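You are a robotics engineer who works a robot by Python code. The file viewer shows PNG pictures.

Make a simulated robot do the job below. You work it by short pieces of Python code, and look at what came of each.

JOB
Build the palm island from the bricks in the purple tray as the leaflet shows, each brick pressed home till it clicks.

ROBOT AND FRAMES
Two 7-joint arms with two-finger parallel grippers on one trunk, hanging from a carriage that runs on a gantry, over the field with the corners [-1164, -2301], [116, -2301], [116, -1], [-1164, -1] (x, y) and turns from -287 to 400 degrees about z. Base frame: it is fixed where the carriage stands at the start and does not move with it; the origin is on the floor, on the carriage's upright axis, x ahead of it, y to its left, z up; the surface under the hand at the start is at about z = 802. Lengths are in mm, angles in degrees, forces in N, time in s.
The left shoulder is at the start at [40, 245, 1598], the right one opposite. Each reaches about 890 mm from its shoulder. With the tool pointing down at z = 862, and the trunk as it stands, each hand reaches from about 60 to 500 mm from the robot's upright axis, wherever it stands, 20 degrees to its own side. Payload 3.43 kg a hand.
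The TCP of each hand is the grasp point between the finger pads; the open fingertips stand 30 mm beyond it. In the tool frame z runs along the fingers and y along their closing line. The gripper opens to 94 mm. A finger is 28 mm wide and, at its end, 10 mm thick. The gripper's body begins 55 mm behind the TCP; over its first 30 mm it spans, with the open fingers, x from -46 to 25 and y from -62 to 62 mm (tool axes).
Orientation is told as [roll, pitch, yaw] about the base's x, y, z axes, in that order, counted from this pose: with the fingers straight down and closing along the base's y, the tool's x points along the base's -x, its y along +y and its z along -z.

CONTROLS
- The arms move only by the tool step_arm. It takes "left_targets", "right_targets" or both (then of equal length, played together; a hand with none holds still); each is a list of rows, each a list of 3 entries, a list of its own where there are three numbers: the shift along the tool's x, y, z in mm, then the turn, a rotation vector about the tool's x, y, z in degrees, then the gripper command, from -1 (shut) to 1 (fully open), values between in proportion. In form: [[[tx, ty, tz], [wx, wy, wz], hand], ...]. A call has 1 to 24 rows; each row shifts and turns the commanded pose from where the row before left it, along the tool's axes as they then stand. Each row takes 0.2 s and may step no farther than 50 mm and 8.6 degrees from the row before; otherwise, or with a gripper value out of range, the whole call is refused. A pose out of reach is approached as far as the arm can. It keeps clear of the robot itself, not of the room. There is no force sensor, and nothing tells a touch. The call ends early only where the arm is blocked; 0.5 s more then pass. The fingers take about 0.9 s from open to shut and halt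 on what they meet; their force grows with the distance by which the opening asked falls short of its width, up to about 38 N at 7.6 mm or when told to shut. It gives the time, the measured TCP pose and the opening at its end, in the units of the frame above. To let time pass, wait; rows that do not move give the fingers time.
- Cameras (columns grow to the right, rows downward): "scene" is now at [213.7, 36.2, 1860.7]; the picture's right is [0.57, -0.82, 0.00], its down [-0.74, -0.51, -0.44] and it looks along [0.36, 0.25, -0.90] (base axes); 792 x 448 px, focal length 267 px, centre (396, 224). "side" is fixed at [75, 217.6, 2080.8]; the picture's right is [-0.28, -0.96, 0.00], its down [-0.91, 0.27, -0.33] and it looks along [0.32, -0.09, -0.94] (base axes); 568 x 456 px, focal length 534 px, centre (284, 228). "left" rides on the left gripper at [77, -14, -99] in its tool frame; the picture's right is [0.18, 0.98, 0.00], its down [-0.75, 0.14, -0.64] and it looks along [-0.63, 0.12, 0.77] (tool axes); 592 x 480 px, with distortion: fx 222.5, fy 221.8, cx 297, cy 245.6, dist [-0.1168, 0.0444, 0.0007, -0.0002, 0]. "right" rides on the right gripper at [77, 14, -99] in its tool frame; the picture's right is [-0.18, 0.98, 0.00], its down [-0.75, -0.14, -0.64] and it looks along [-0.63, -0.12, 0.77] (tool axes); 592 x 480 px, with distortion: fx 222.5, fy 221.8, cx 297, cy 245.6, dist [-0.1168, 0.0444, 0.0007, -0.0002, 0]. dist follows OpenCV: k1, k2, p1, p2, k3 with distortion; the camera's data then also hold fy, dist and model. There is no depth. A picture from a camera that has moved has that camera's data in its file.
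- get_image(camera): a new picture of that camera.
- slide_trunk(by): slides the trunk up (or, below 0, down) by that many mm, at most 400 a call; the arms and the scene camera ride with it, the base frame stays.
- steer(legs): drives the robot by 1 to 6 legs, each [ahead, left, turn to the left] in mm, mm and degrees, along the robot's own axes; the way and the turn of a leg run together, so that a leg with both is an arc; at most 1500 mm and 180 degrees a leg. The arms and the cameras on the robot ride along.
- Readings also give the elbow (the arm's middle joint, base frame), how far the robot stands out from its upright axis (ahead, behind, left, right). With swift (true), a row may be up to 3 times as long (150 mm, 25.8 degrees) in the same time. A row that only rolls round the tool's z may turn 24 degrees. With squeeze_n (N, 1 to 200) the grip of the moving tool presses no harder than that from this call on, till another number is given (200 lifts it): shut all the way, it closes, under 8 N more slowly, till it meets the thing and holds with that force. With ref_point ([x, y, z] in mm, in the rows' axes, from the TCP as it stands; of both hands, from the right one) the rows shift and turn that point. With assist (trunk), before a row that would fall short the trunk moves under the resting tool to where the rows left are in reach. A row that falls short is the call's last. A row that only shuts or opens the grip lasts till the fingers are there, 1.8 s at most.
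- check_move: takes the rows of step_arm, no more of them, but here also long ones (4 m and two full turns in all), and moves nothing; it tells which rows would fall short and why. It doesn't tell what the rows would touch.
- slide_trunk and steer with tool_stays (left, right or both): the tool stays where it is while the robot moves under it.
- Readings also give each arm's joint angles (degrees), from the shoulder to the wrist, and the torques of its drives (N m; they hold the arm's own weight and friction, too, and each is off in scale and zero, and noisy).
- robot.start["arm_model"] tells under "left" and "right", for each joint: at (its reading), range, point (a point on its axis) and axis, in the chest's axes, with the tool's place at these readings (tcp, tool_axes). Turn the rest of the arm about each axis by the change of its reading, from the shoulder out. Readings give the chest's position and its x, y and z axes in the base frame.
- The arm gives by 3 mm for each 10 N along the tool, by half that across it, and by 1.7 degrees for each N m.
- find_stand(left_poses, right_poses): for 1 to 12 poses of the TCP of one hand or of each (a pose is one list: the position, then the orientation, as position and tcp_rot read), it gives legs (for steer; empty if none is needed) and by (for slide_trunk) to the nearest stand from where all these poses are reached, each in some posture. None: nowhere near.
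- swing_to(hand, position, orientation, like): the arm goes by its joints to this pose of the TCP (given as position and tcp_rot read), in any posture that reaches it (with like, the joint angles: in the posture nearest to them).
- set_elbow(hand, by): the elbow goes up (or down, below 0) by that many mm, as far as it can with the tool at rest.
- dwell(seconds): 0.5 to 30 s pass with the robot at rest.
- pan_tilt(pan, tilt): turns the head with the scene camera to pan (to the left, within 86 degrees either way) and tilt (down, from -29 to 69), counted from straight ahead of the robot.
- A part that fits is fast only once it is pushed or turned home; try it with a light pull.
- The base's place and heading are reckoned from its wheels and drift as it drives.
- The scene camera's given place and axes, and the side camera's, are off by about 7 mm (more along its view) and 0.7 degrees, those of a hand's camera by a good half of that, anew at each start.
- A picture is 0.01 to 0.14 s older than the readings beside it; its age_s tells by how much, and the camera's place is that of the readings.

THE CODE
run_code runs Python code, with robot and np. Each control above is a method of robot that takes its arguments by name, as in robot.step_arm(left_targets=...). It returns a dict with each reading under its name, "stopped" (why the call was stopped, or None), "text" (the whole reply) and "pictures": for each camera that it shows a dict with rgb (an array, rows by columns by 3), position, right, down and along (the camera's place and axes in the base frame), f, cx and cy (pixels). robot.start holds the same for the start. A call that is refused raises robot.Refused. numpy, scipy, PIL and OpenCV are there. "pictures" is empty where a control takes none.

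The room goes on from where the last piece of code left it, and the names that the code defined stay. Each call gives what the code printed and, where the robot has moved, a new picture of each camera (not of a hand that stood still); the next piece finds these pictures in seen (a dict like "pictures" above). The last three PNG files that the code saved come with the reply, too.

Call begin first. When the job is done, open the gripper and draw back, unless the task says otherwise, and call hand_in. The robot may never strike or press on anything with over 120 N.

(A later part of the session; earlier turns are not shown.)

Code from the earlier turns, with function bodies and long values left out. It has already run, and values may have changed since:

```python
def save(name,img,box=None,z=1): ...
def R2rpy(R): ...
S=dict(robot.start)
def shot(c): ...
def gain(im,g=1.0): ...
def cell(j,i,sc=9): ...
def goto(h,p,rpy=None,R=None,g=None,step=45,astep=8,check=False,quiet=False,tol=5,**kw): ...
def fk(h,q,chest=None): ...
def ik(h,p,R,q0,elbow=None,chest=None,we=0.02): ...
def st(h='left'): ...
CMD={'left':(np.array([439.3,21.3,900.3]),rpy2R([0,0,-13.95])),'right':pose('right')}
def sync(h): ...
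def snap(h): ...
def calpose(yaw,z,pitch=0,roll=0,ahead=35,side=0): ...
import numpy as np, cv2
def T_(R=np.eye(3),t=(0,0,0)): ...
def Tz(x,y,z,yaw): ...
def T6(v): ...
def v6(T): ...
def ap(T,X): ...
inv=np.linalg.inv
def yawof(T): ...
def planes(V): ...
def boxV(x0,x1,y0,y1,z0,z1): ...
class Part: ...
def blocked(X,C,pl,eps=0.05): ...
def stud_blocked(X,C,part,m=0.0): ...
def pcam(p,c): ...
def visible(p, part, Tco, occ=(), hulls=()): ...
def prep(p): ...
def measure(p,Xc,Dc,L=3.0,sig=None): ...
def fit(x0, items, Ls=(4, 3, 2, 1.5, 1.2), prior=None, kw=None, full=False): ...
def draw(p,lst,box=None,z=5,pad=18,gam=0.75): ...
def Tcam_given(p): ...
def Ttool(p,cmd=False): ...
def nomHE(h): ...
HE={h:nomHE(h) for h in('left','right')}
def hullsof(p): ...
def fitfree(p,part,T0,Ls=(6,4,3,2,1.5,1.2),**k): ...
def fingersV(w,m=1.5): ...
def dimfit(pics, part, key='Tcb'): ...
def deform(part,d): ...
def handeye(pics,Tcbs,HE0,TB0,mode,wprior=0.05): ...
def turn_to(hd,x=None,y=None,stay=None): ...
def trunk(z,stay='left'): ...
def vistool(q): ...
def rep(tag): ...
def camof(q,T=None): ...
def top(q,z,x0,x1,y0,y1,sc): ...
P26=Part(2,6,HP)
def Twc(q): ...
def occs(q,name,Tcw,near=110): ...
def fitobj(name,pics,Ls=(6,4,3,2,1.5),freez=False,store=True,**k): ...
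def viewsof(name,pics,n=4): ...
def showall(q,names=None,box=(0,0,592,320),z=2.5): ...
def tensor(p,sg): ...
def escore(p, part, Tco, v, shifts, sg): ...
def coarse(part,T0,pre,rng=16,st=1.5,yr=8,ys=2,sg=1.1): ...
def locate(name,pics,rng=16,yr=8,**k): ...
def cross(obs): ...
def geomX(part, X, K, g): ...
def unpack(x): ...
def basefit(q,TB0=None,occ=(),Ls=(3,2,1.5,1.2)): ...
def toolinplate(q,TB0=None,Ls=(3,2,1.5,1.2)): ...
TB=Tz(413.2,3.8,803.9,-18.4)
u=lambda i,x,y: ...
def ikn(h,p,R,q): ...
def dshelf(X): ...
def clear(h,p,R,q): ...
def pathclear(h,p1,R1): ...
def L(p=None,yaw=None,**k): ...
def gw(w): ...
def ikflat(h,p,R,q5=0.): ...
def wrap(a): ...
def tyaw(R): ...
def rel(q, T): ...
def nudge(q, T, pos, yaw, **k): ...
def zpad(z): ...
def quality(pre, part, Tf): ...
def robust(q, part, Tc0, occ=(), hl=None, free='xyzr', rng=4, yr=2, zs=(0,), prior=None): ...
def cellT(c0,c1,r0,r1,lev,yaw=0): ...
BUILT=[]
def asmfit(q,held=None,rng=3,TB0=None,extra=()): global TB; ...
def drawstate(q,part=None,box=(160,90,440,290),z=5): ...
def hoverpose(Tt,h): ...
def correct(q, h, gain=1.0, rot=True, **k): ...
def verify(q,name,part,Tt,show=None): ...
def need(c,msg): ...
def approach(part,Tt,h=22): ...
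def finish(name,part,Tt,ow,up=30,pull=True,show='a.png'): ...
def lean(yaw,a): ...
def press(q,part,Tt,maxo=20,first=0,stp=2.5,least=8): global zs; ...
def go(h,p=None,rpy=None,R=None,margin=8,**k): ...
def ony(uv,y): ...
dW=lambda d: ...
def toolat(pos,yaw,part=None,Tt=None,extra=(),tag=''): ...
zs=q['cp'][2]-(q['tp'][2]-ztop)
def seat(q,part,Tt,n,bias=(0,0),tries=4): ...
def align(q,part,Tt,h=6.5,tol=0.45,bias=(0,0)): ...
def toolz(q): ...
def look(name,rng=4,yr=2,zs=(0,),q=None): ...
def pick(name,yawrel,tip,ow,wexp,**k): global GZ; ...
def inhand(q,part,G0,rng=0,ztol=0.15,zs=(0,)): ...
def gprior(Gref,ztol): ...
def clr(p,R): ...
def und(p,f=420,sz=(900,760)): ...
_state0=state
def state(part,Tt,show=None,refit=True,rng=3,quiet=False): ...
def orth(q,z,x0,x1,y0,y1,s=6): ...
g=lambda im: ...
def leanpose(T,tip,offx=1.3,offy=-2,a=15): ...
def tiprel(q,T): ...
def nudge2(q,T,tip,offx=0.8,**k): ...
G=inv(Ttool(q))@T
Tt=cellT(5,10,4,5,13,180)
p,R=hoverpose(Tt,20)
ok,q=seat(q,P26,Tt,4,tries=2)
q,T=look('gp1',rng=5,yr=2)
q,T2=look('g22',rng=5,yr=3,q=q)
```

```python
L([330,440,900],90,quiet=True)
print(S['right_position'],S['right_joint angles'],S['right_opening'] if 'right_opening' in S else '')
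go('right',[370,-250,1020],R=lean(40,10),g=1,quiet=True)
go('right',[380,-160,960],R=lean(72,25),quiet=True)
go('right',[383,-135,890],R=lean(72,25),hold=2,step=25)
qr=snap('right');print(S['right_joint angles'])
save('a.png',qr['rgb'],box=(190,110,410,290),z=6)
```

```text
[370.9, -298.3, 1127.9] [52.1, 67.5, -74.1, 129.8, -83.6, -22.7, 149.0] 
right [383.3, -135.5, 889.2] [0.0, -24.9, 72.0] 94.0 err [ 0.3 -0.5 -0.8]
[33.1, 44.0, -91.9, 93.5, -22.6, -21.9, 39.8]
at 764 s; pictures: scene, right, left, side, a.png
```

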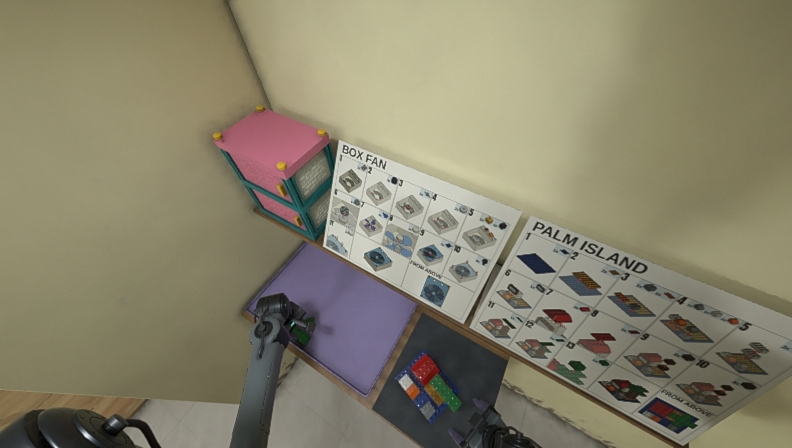

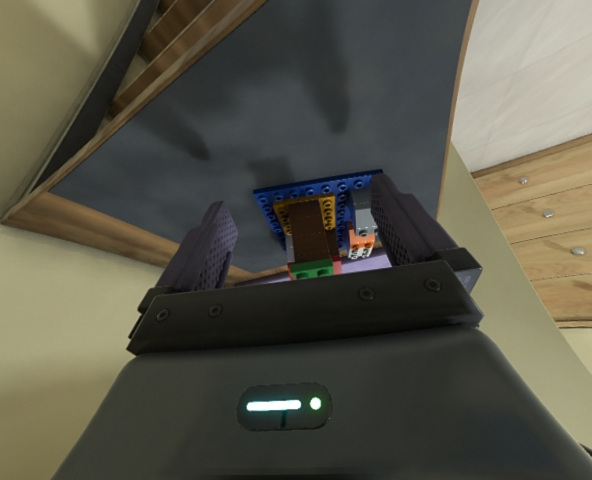

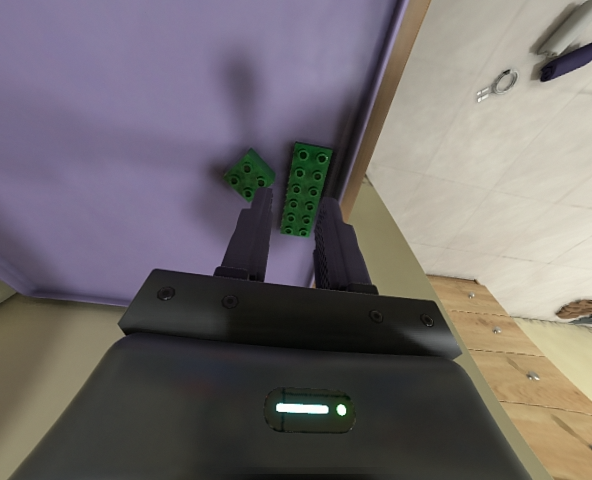

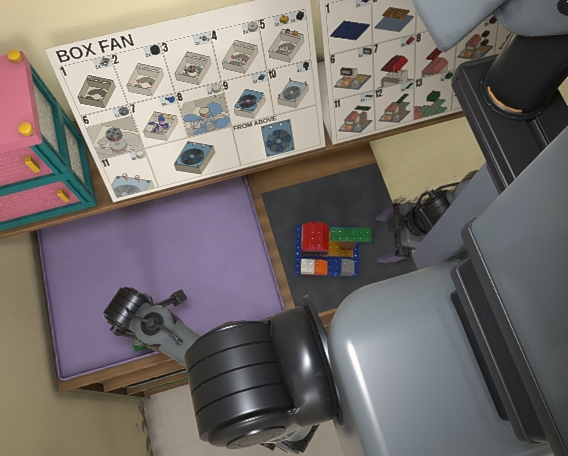

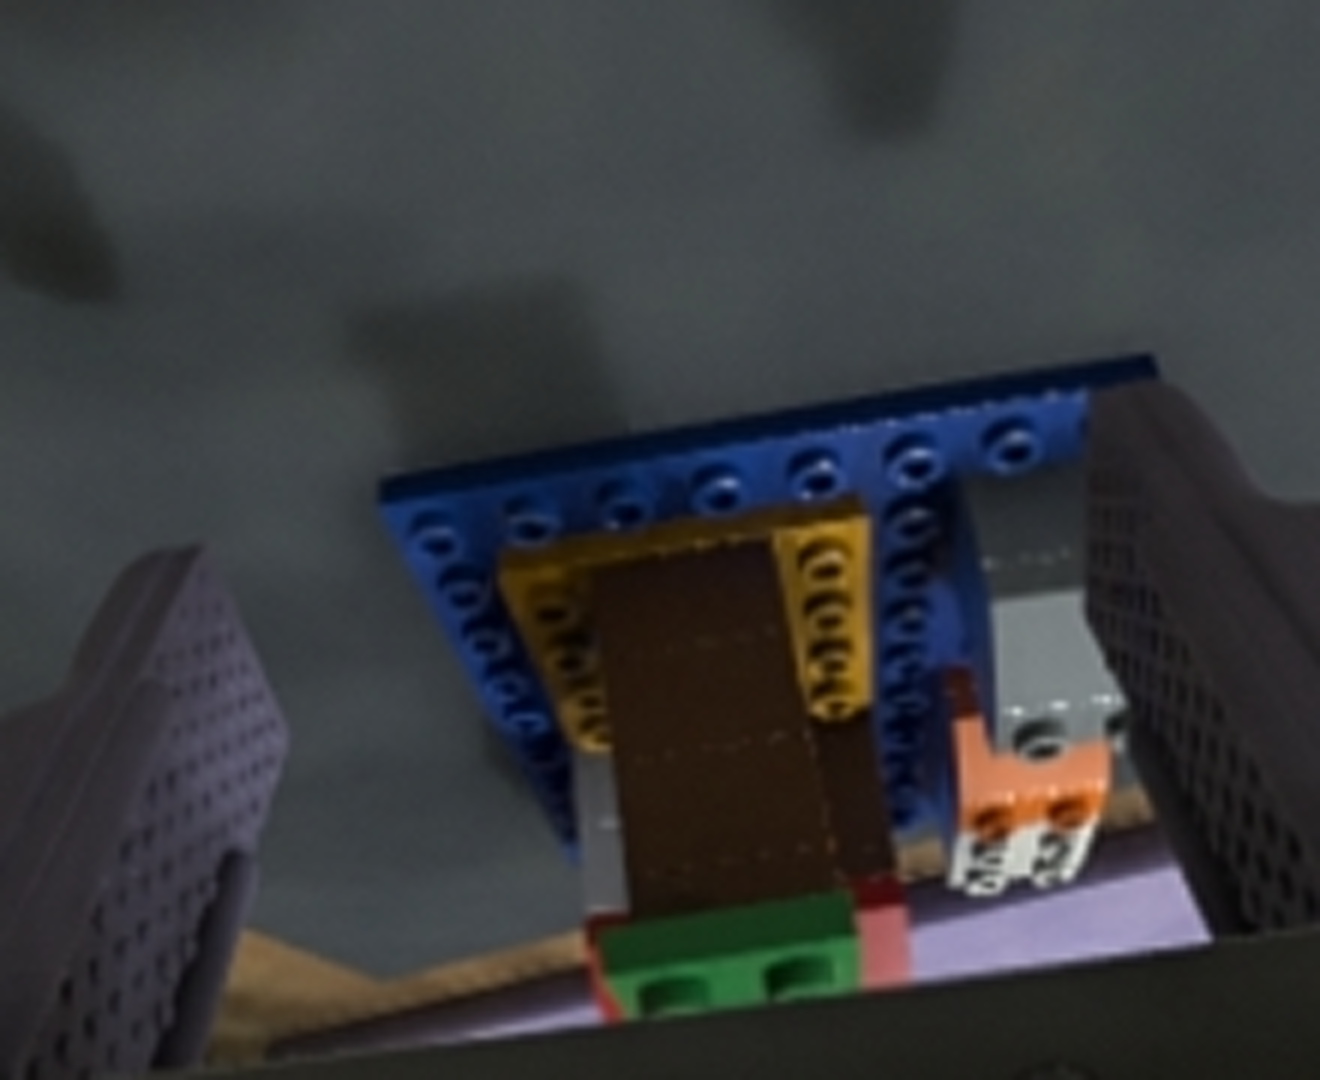

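```python
TBl=TB.copy();B_all=list(BUILT)
try:
    BUILT[:]=[b for b in B_all if b[0] not in ('bB','bC','bA','bD','gp2')]
    Tcb,info=asmfit(qr,None,rng=6,extra=[(p,inv(Twc(qr))@TB@T) for n,p,T in B_all if n in ('bB','bC','bA','bD','gp2')]);print(info,qr['Tw'][:3,3],yawof(qr['Tw']))
finally:
    BUILT[:]=B_all;TB=TBl
qr['rgb0']=qr['rgb'];qr['rgb']=g(qr['rgb'])
save('a.png',drawstate(qr,box=(240,160,400,290),z=9));qr['rgb']=qr['rgb0']
```

```text
{'inl': 0.62, 'n': 705, 'sd': array([0.08, 0.35, 0.18, 0.12, 0.12, 0.1 ]), 'H': array([[136.7 ,   1.15,   8.85, -11.42,  11.42,  55.3 ],
       [  1.15,  34.07,  47.17, -45.52,   1.79,   0.17],
       [  8.85,  47.17,  81.48, -61.59,  -3.41,   9.27],
       [-11.42, -45.52, -61.59,  96.9 ,   8.8 , -11.25],
       [ 11.42,   1.79,  -3.41,   8.8 ,  50.21, -19.72],
       [ 55.3 ,   0.17,   9.27, -11.25, -19.72,  85.53]])} [411.88   1.51 799.25] -18.659539264205854
at 764 s; pictures: a.png
```

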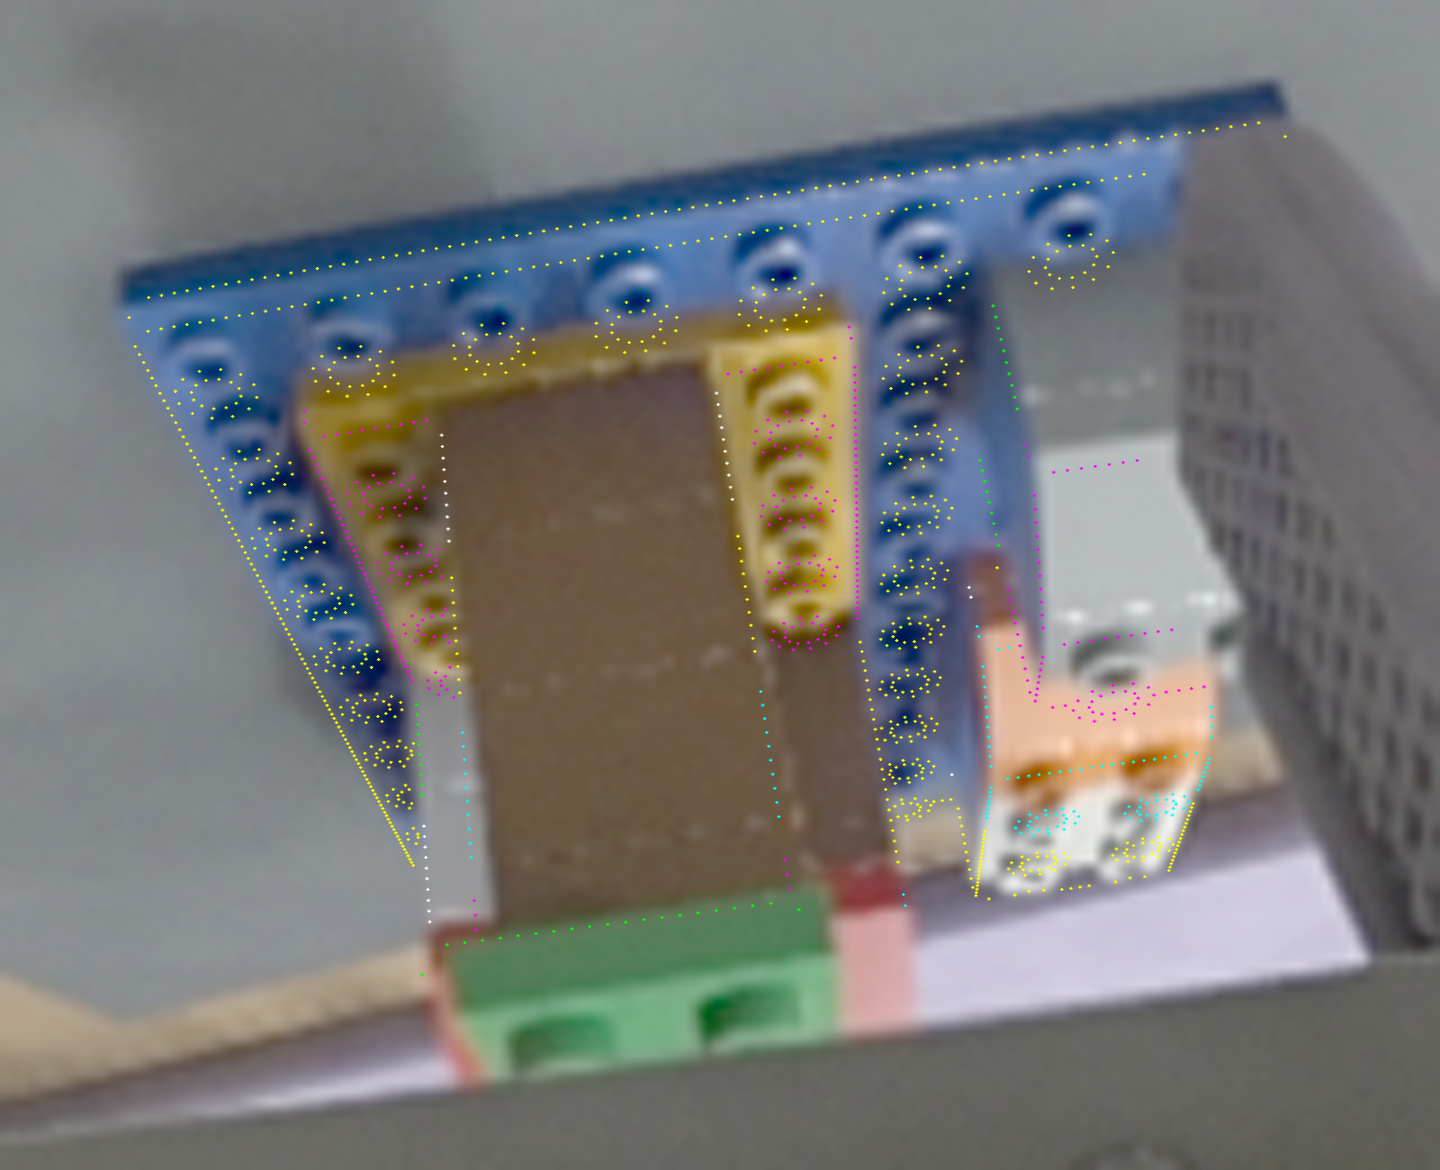

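```python
TR=('bB','bC','bA','bD','gp2')
def fitwo(q,skip,starts=((0,0,0),),rng=3):
    global TB
    TBl=TB.copy();B_all=list(BUILT);best=None
    try:
        BUILT[:]=[b for b in B_all if b[0] not in skip]
        for s in starts:
            T0=TBl@T_(t=s)
            Tcb,info=asmfit(q,None,rng=rng,TB0=T0,extra=[(p,inv(Twc(q))@T0@T) for n,p,T in B_all if n in skip])
            if best is None or info['inl']>best[1]['inl']: best=(Tcb,info,q['Tw'])
    finally:
        BUILT[:]=B_all;TB=TBl
    q['Tcb'],q['Tw']=best[0],best[2];print('fit inl',best[1]['inl'],best[1]['n'],best[2][:3,3],R2rpy(best[2][:3,:3]@np.diag([-1,1,-1])));return best[0]
Tcb=fitwo(qr,TR,starts=[(0,y,z) for y in(-4,0,4) for z in (-8,-4,0,4)])
qr['rgb']=g(qr['rgb0'])
save('a.png',drawstate(qr,box=(240,160,400,290),z=9));qr['rgb']=qr['rgb0']
print(HE['right'].round(3))
```

```text
fit inl 0.77 996 [410.46  -2.96 798.29] [ -0.24  -0.11 -18.62]
[[ -0.18  -0.75  -0.63  77.  ]
 [  0.98  -0.14  -0.12  14.  ]
 [  0.    -0.64   0.77 -99.  ]
 [  0.     0.     0.     1.  ]]
at 764 s; pictures: a.png
```

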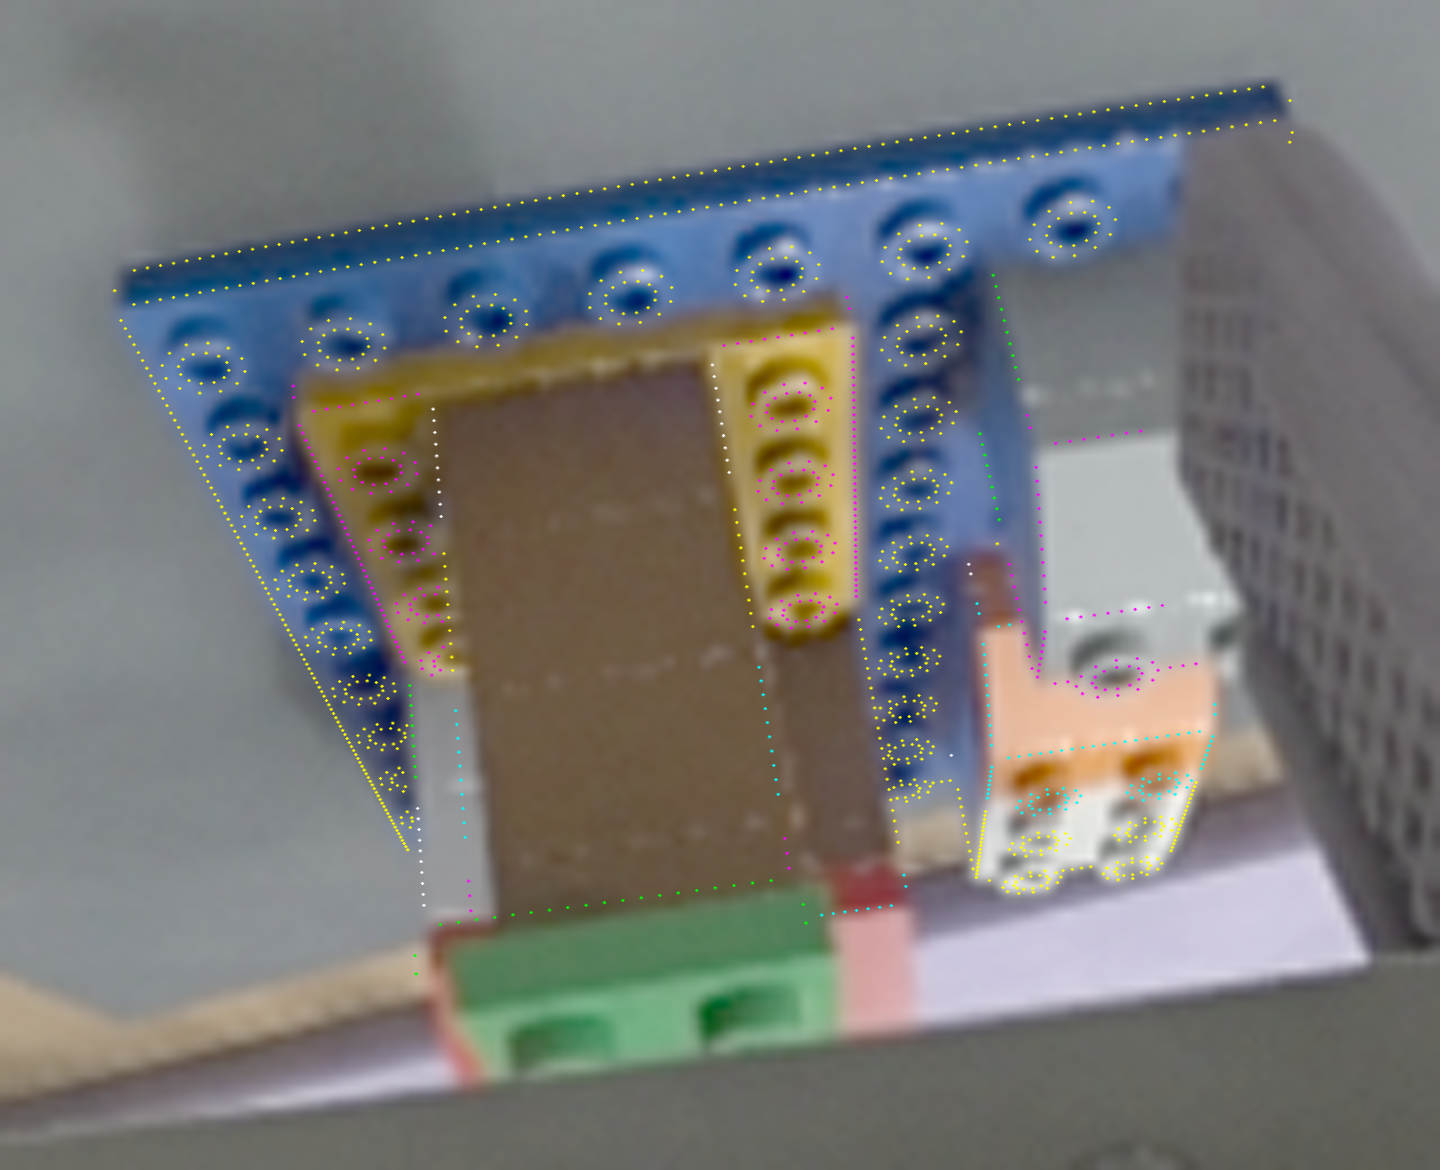

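```python
def topmeas(q,name,starts=((0,0,0),),free='xyr',quiet=False,z=0.0):
    skip=[n for n,p,T in BUILT if n in ('bB','bC','bA','bD','gp2','gp1','g22')]
    global TB
    TBl=TB.copy();B_all=list(BUILT)
    try:
        BUILT[:]=[b for b in B_all if b[0] not in skip]
        Tcb,info=asmfit(q,None,rng=3,extra=[(p,inv(Twc(q))@TBl@T) for n,p,T in B_all if n in skip])
    finally: BUILT[:]=B_all
    part,Tt=[(p,T) for n,p,T in BUILT if n==name][0]
    occ=[(p,Tcb@T) for n,p,T in BUILT if n!=name]
    Tc,i2=robust(q,part,Tcb@T_(t=[0,0,z])@Tt,occ,free=free,rng=4,yr=1)
    E=inv(Tcb)@Tc;d=E[:3,3]-Tt[:3,3];Et=inv(Tcb)@inv(HE['left']);q['tp']=Et[:3,3];q['tip']=Et[:3,3]+30*Et[:3,2];q['top']=d
    if not quiet: print(name,'off',d,'| tip',q['tip'],'| inl',info['inl'],i2['inl'],'cmd z %.1f'%q['cp'][2],'base',q['Tw'][:2,3],S['left_joint torques'][:4:3])
    return q
go('right',[376,-162,888],R=lean(72,25),quiet=True)
L([385,250,945],-20,g=-1,quiet=True)
L([385,120,955],-108.2,quiet=True)
p=ap(TB,[15,-48,0])
L([p[0],p[1],955],-108.2,quiet=True,step=35)
L([p[0],p[1],938],-108.2,hold=2,step=10)
q=topmeas(snap('left'),'gp2');print(4.8+14*6.4+4.6)
save('a.png',drawstate(q,box=(150,30,450,280),z=4.5))
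```

```text
left [411.2, -48.9, 937.6] [-0.1, -0.2, -108.1] 0.0 err [ 0.78  0.47 -0.4 ]
gp2 off [-2.76 -0.    0.  ] | tip [ 14.67 -47.15 103.88] | inl 0.93 0.82 cmd z 938.0 base [411.69   0.64] [9.95, 9.03]
99.0
at 774 s; pictures: scene, right, left, side, a.png
```

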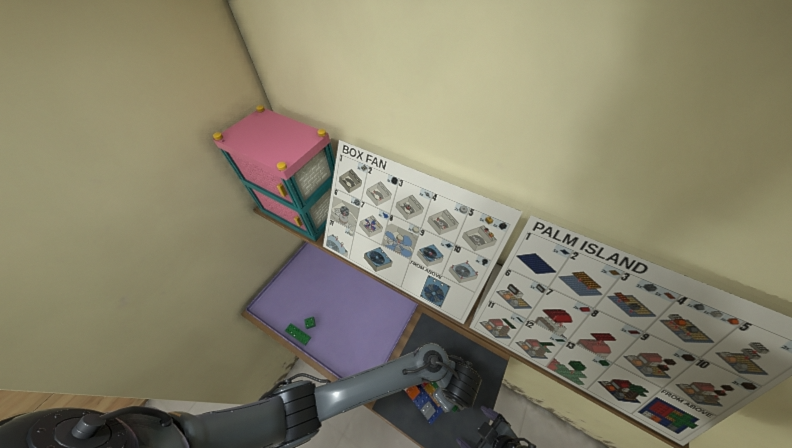

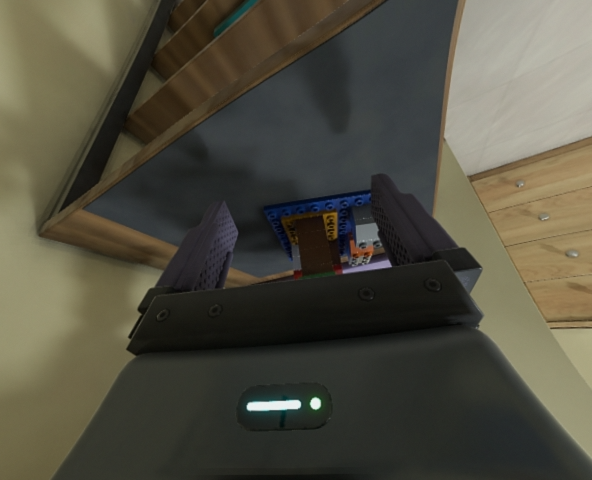

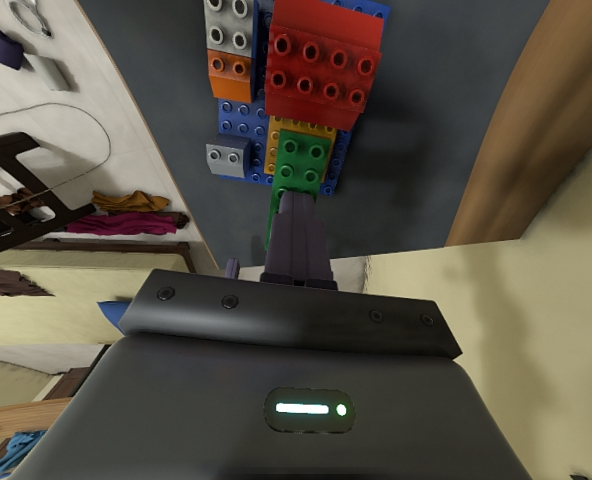

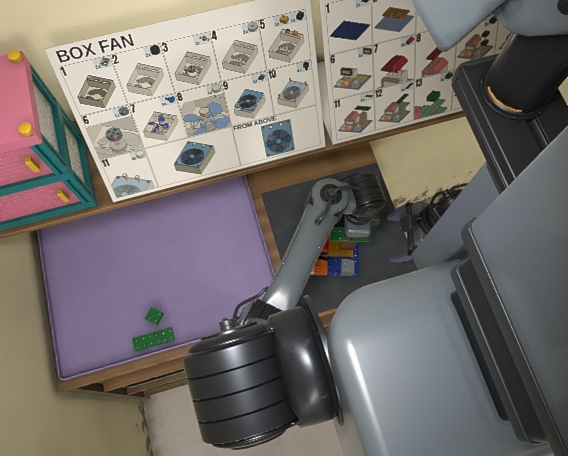

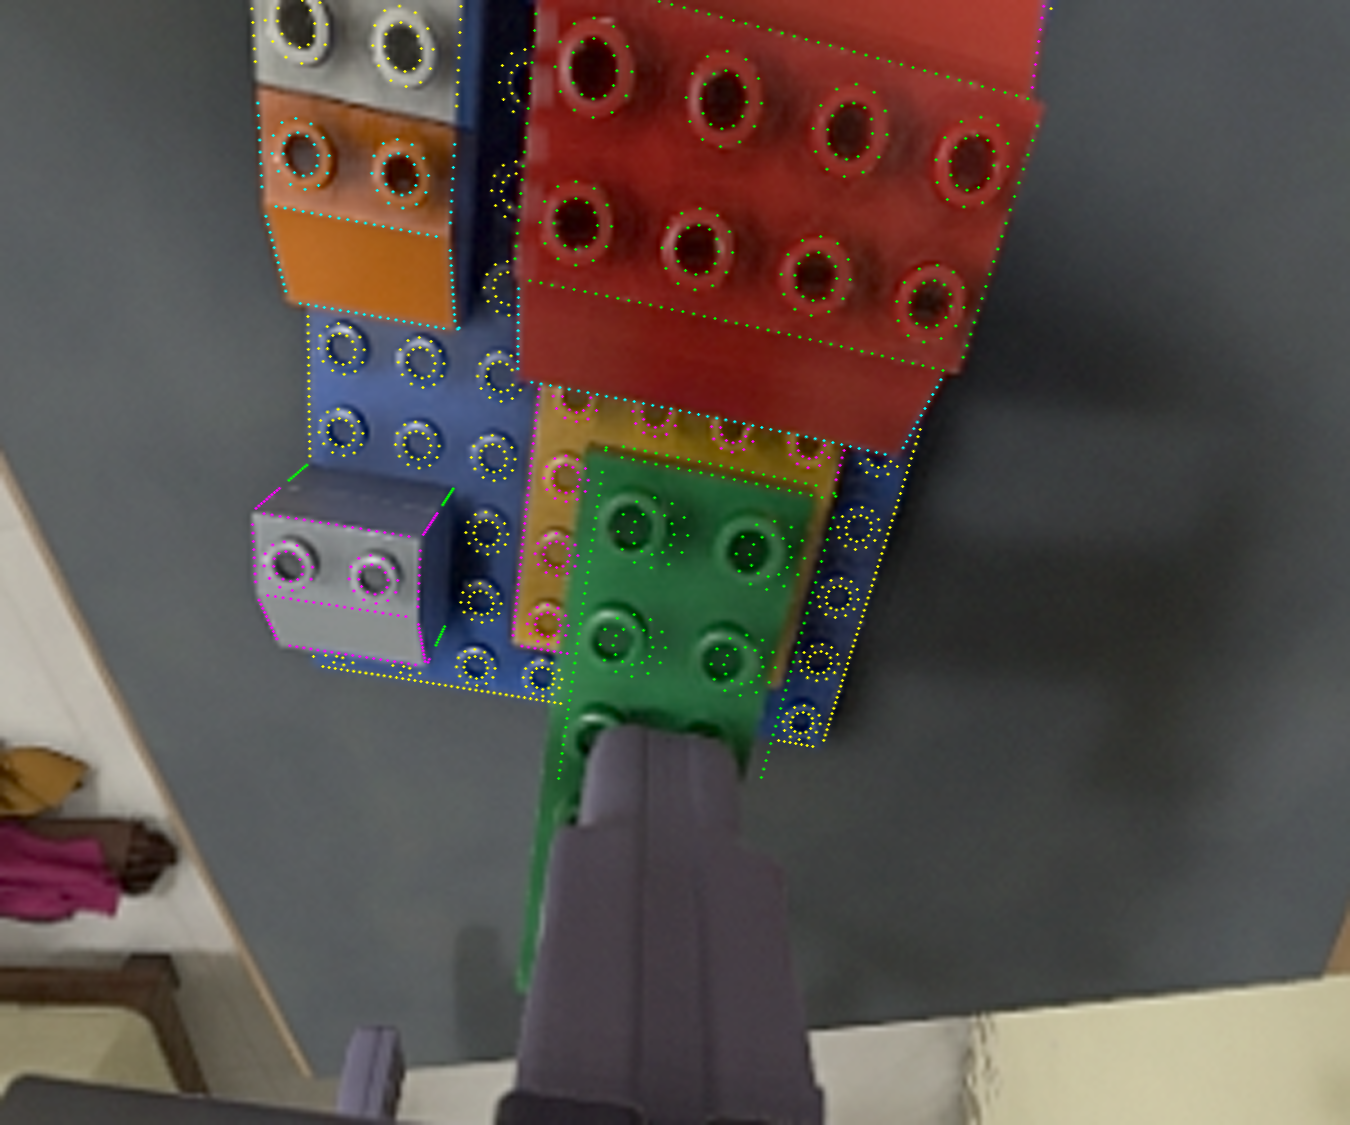

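```python
xy=CMD['left'][0][:2].copy()
for z in (933.5,931,928,925):
    L(np.r_[xy,z],None,hold=2,quiet=True,step=2,tol=20);q=topmeas(snap('left'),'gp2')
```

```text
gp2 off [-2.94  0.02  0.  ] | tip [ 14.33 -46.84  99.51] | inl 0.92 0.82 cmd z 933.5 base [411.38  -0.21] [10.34, 8.96]
gp2 off [-1.72 -0.06  0.  ] | tip [ 15.48 -47.21  99.01] | inl 0.94 0.83 cmd z 931.0 base [410.78   0.22] [9.2, 7.37]
gp2 off [-0.19  0.17  0.  ] | tip [ 17.04 -47.1   98.5 ] | inl 0.95 0.89 cmd z 928.0 base [411.39  -0.48] [7.0, 4.59]
gp2 off [-0.05  0.14  0.  ] | tip [ 17.21 -47.15  98.43] | inl 0.94 0.89 cmd z 925.0 base [411.46  -0.34] [5.83, 2.65]
at 777 s; pictures: scene, left, side
```

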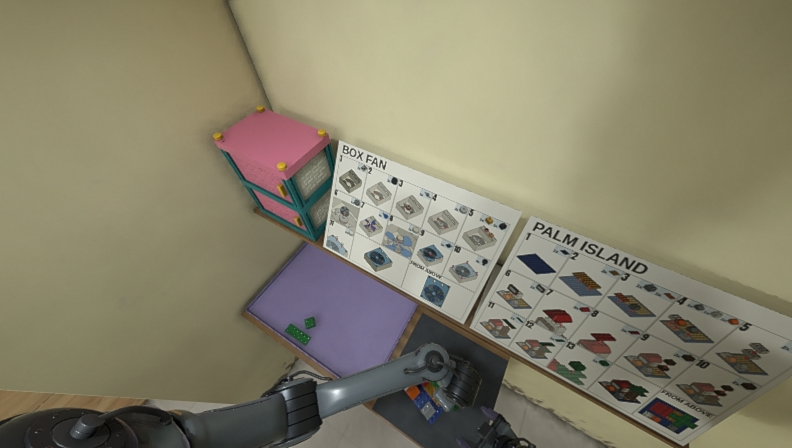

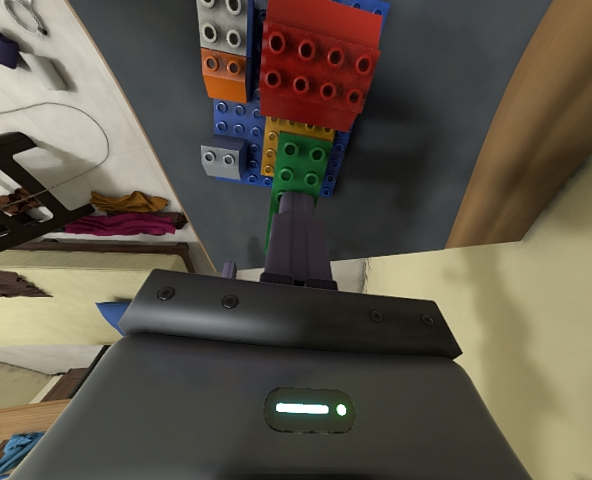

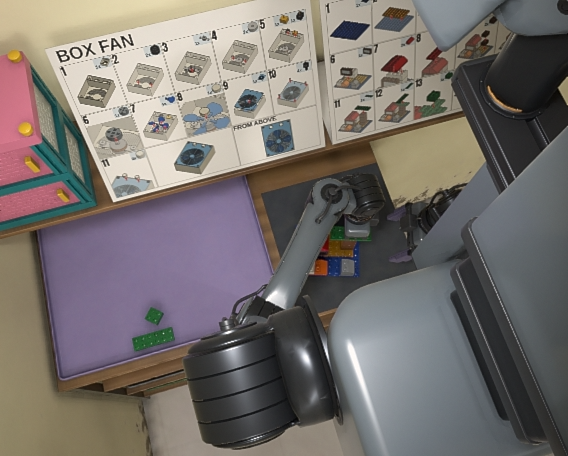

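```python
ex=TB[:2,0]
for z,dx in ((921,-2.0),(925,-0.8),(928,0.2),(930,1.2),(932,2.2),(933.5,2.8),(937,2.8)):
    L(np.r_[xy+ex*dx,z],None,hold=2,quiet=True,step=2,tol=20);print(dx,end=' ');q=topmeas(snap('left'),'gp2')
```

```text
-2.0 gp2 off [-0.17  0.1   0.  ] | tip [ 17.14 -47.19  98.37] | inl 0.92 0.88 cmd z 921.0 base [411.47  -0.45] [2.54, -0.68]
-0.8 gp2 off [-0.21  0.12  0.  ] | tip [ 17.09 -47.16  98.43] | inl 0.93 0.89 cmd z 925.0 base [411.52  -0.43] [5.72, 2.38]
0.2 gp2 off [-0.17  0.15  0.  ] | tip [ 17.06 -47.14  98.49] | inl 0.94 0.89 cmd z 928.0 base [411.5   -0.41] [7.8, 4.76]
1.2 gp2 off [-0.18  0.13 -0.  ] | tip [ 17.09 -47.15  98.48] | inl 0.92 0.89 cmd z 930.0 base [411.27  -0.41] [8.6, 6.52]
2.2 gp2 off [-0.21  0.15 -0.  ] | tip [ 17.1  -47.12  98.54] | inl 0.95 0.92 cmd z 932.0 base [411.13  -0.94] [10.27, 7.9]
2.8 gp2 off [-0.14  0.16  0.  ] | tip [ 17.07 -47.19  98.62] | inl 0.93 0.85 cmd z 933.5 base [411.19  -0.89] [11.09, 8.7]
2.8 gp2 off [-0.08  0.19  0.  ] | tip [ 17.23 -46.96 102.99] | inl 0.93 0.86 cmd z 937.0 base [412.71  -0.6 ] [10.3, 8.56]
at 784 s; pictures: scene, left, side
```

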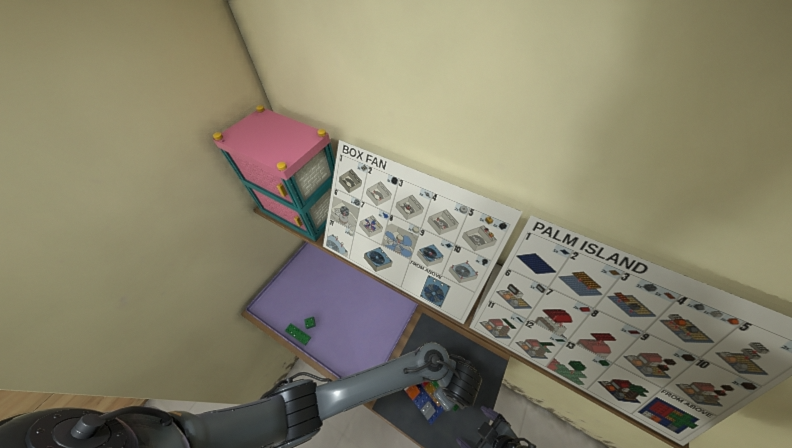

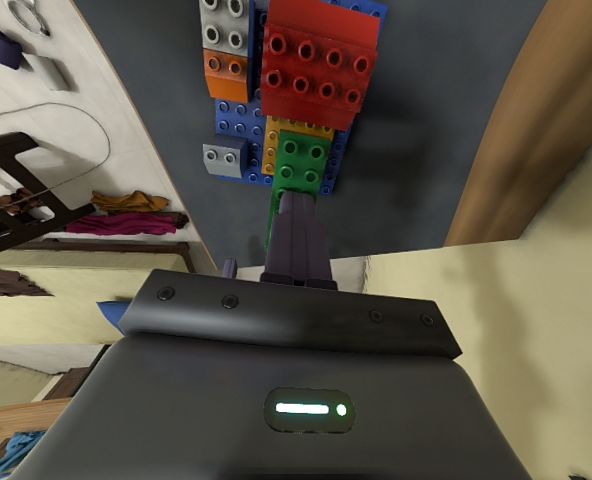

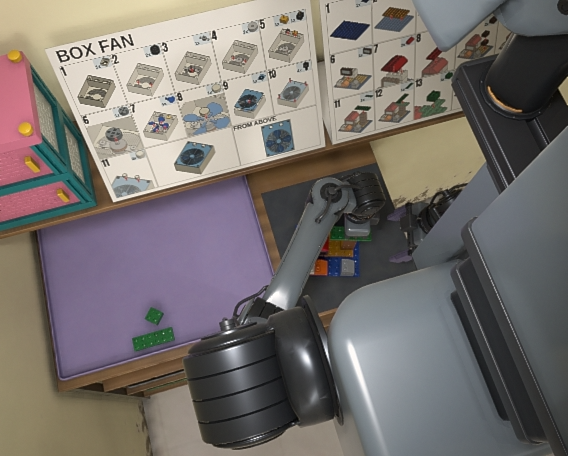

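```python
L(np.r_[CMD['left'][0][:2],957],None,quiet=True,step=10)
L([385,120,957],None,quiet=True)
L([385,250,945],-20,g=gw(31),quiet=True)
L([330,440,900],90,quiet=True)
q=pick('gp1',90,7.0,31,24.4,hover=866,lift=880)
print(inv(G)[:3,3], S['left_joint angles'])
```

```text
gp1 tool in part [ 2.46 -0.43 62.23] 90.06 inl 0.93 qual 0.78 345 dz 0.1 w 31.1
gp1 tool in part [-1.08  1.25 43.45] 90.09 inl 0.95 qual 0.73 258 dz -0.1 w 31.1
gp1 tool in part [-0.02 -0.52 37.75] 90.12 inl 0.94 qual 0.75 246 dz 0.0 w 31.1
gp1 tool in part [-0.02 -0.51 36.68] 90.1 inl 0.96 qual 0.76 250 dz 0.0 w 31.1
gp1 tool in part [ 0.32 -0.43 36.66] 90.1 inl 0.93 qual 0.7 220 dz 0.0 w 24.5
  held: tool in part [ 0.31 -0.47 36.66] [ 0.01 -0.32 90.13] inl 0.88 qual 0.66 w 24.5
[ 0.31 -0.47 36.66] [-9.6, -9.3, 44.6, 90.1, -0.2, -76.6, 45.1]
at 797 s; pictures: scene, left, side, a.png
```

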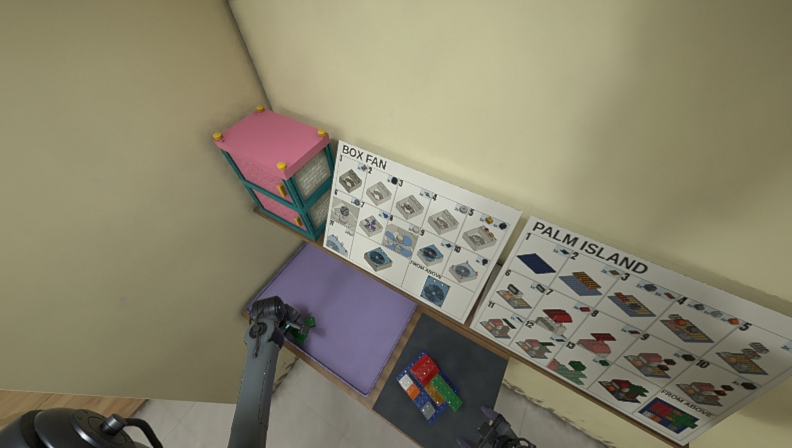

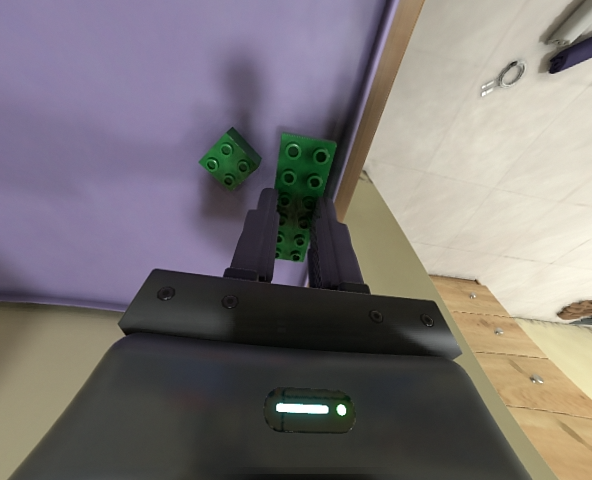

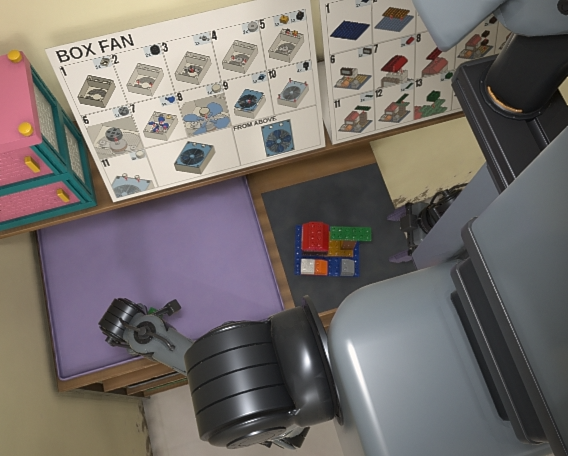

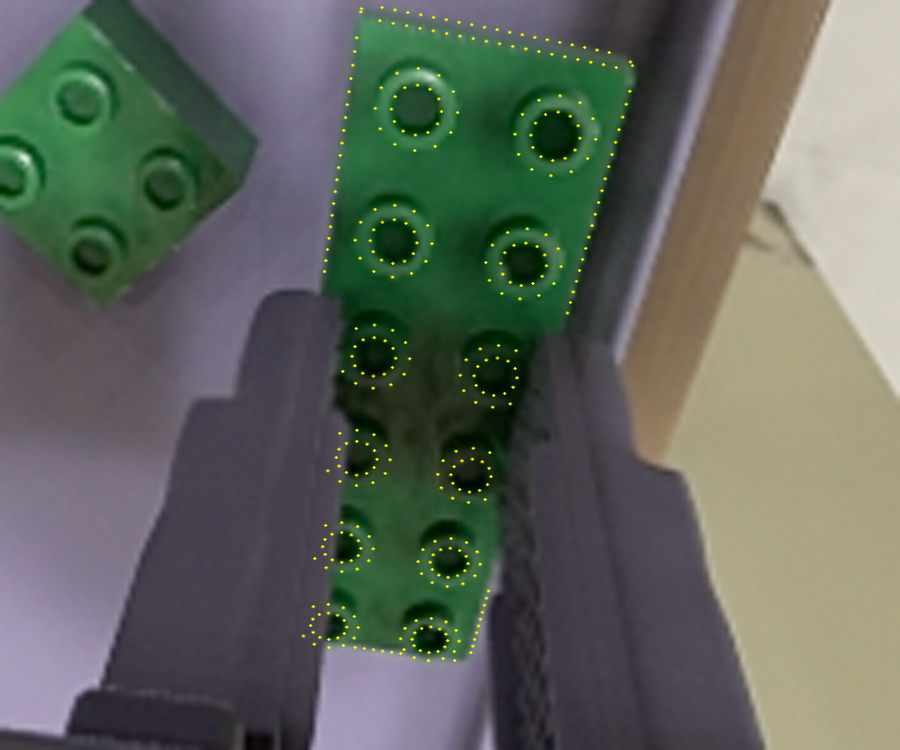

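```python
L([340,420,915],80,quiet=True)
L([385,250,957],-18,quiet=True)
Tt=cellT(7,8,2,7,14,-90)
q=approach(P26,Tt,h=18)
q=align(q,P26,Tt,tol=0.35)
save('a.png',drawstate(q,P26,box=(170,50,470,280),z=4.5))
```

```text
err [-0.28  0.37 16.34] rot [0.03 0.22 0.04] | inl 0.91 1147 None | grip [ 0.31 -0.47 36.66] | cmd z 951.9 base [410.82   0.39] -17.97 tq [8.44, 9.64]
err [ 0.3  -0.16 10.53] rot [-0.05  0.19  0.03] | inl 0.9 1157 None | grip [ 0.31 -0.47 36.66] | cmd z 945.1 base [411.57   0.96] -17.96 tq [8.72, 9.04]
err [ 0.18 -0.25  6.11] rot [-0.01  0.17  0.05] | inl 0.89 1241 None | grip [ 0.31 -0.47 36.66] | cmd z 941.0 base [411.76   0.98] -17.98 tq [8.71, 9.6]
at 806 s; pictures: scene, left, side, a.png
```

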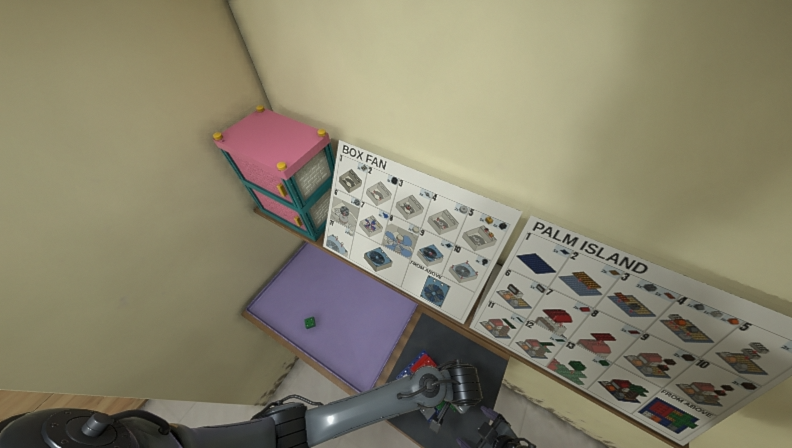

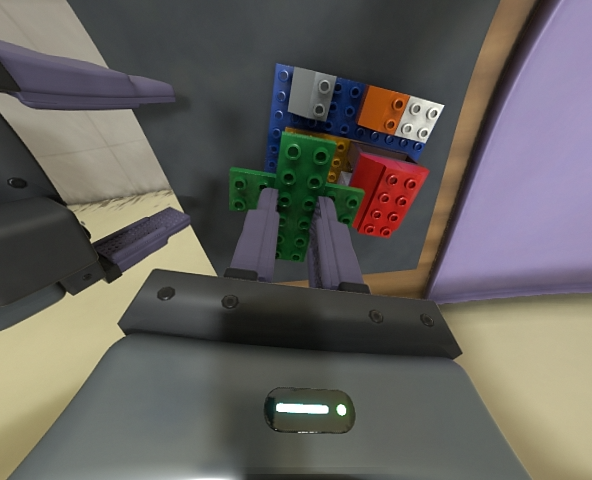

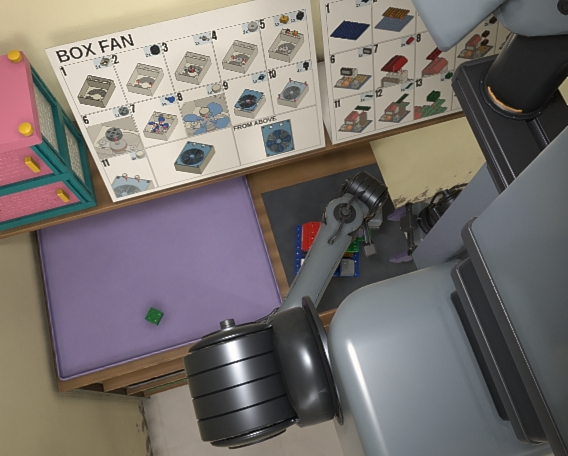

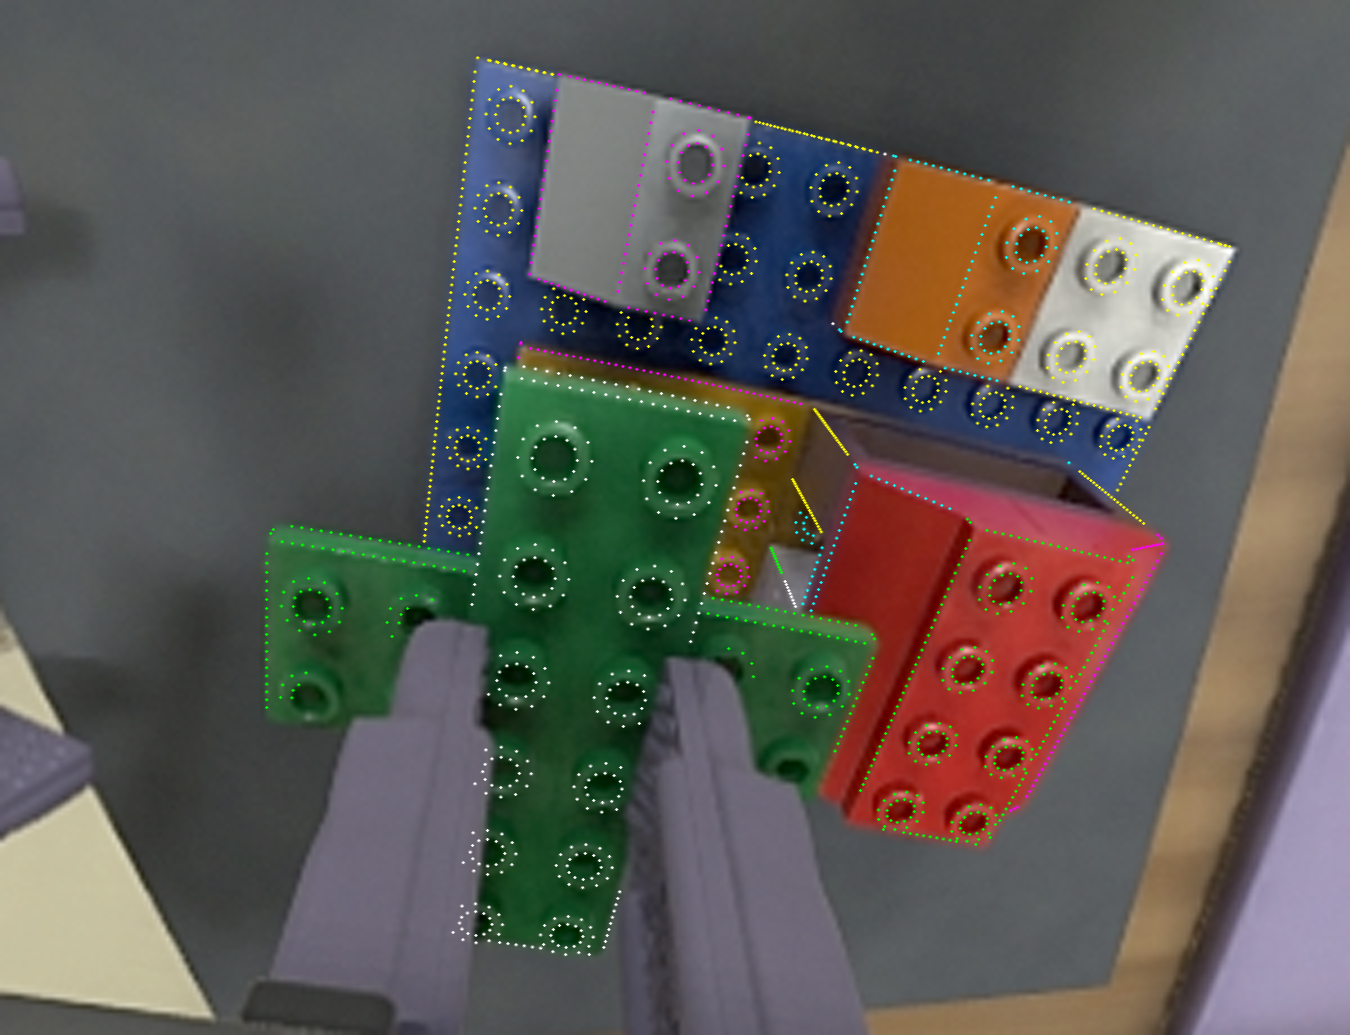

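```python
def press2(q,part,Tt,k=0.3,maxo=8,least=7):
    global zs,xy0
    zs=q['cp'][2]-q['d'][2];xy0=CMD['left'][0][:2].copy();ex=TB[:2,0]
    L(np.r_[xy0,zs+2.5],hold=2,quiet=True,step=2);q=state(part,Tt,rng=1.5)
    need(np.abs(q['d'][:2]).max()<0.9 and q['d'][2]<4.4,'not on the studs');click=False
    def to(h):
        over=max(0,(0 if click else 2.5)-h)
        L(np.r_[xy0-ex*k*over,zs+h],hold=2,quiet=True,tol=25,step=2.5);print('%5.1f'%h,end=' ');return state(part,Tt,rng=1.5)
    for h in np.arange(0,-maxo-.1,-2.0):
        q=to(h);need(np.abs(q['rv'][:2]).max()<2 and np.abs(q['d'][:2]).max()<1.6,'tilting')
        if q['d'][2]<1.0: click=True;break
    if click: q=to(min(h-2,-least))
    for h in (-4,-1.5): q=to(h)
    print('CLICK' if click else 'NO CLICK');return click,q
ok,q=press2(q,P26,Tt)
```

```text
err [ 0.04 -0.03  3.34] rot [-0.08  0.15  0.03] | inl 0.89 1122 None | grip [ 0.31 -0.47 36.66] | cmd z 937.4 base [410.25   0.51] -17.96 tq [8.81, 9.39]
  0.0 err [ 0.1  -0.15  2.65] rot [0.04 0.09 0.03] | inl 0.9 1163 None | grip [ 0.31 -0.47 36.66] | cmd z 934.9 base [411.02   0.83] -17.97 tq [6.98, 7.29]
 -2.0 err [ 0.1  -0.09  2.42] rot [-0.06  0.06  0.04] | inl 0.89 1145 None | grip [ 0.31 -0.47 36.66] | cmd z 932.9 base [411.17   0.76] -17.97 tq [6.43, 6.46]
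 -4.0 err [ 0.04 -0.18 -0.19] rot [ 0.02 -0.03  0.09] | inl 0.89 1226 None | grip [ 0.31 -0.47 36.66] | cmd z 930.9 base [410.38   1.05] -18.13 tq [6.37, 6.65]
 -7.0 err [ 0.1  -0.19 -0.27] rot [0.04 0.02 0.08] | inl 0.89 1243 None | grip [ 0.31 -0.47 36.66] | cmd z 927.9 base [410.26   0.99] -18.11 tq [5.15, 4.88]
 -4.0 err [ 0.12 -0.13 -0.24] rot [-0.01  0.05  0.09] | inl 0.89 1292 None | grip [ 0.31 -0.47 36.66] | cmd z 930.9 base [410.25   0.89] -18.13 tq [6.9, 6.16]
 -1.5 err [ 0.08 -0.16 -0.19] rot [0.04 0.02 0.08] | inl 0.9 1211 None | grip [ 0.31 -0.47 36.66] | cmd z 933.4 base [410.49   1.  ] -18.11 tq [7.4, 8.46]
CLICK
at 812 s; pictures: scene, left, side
```

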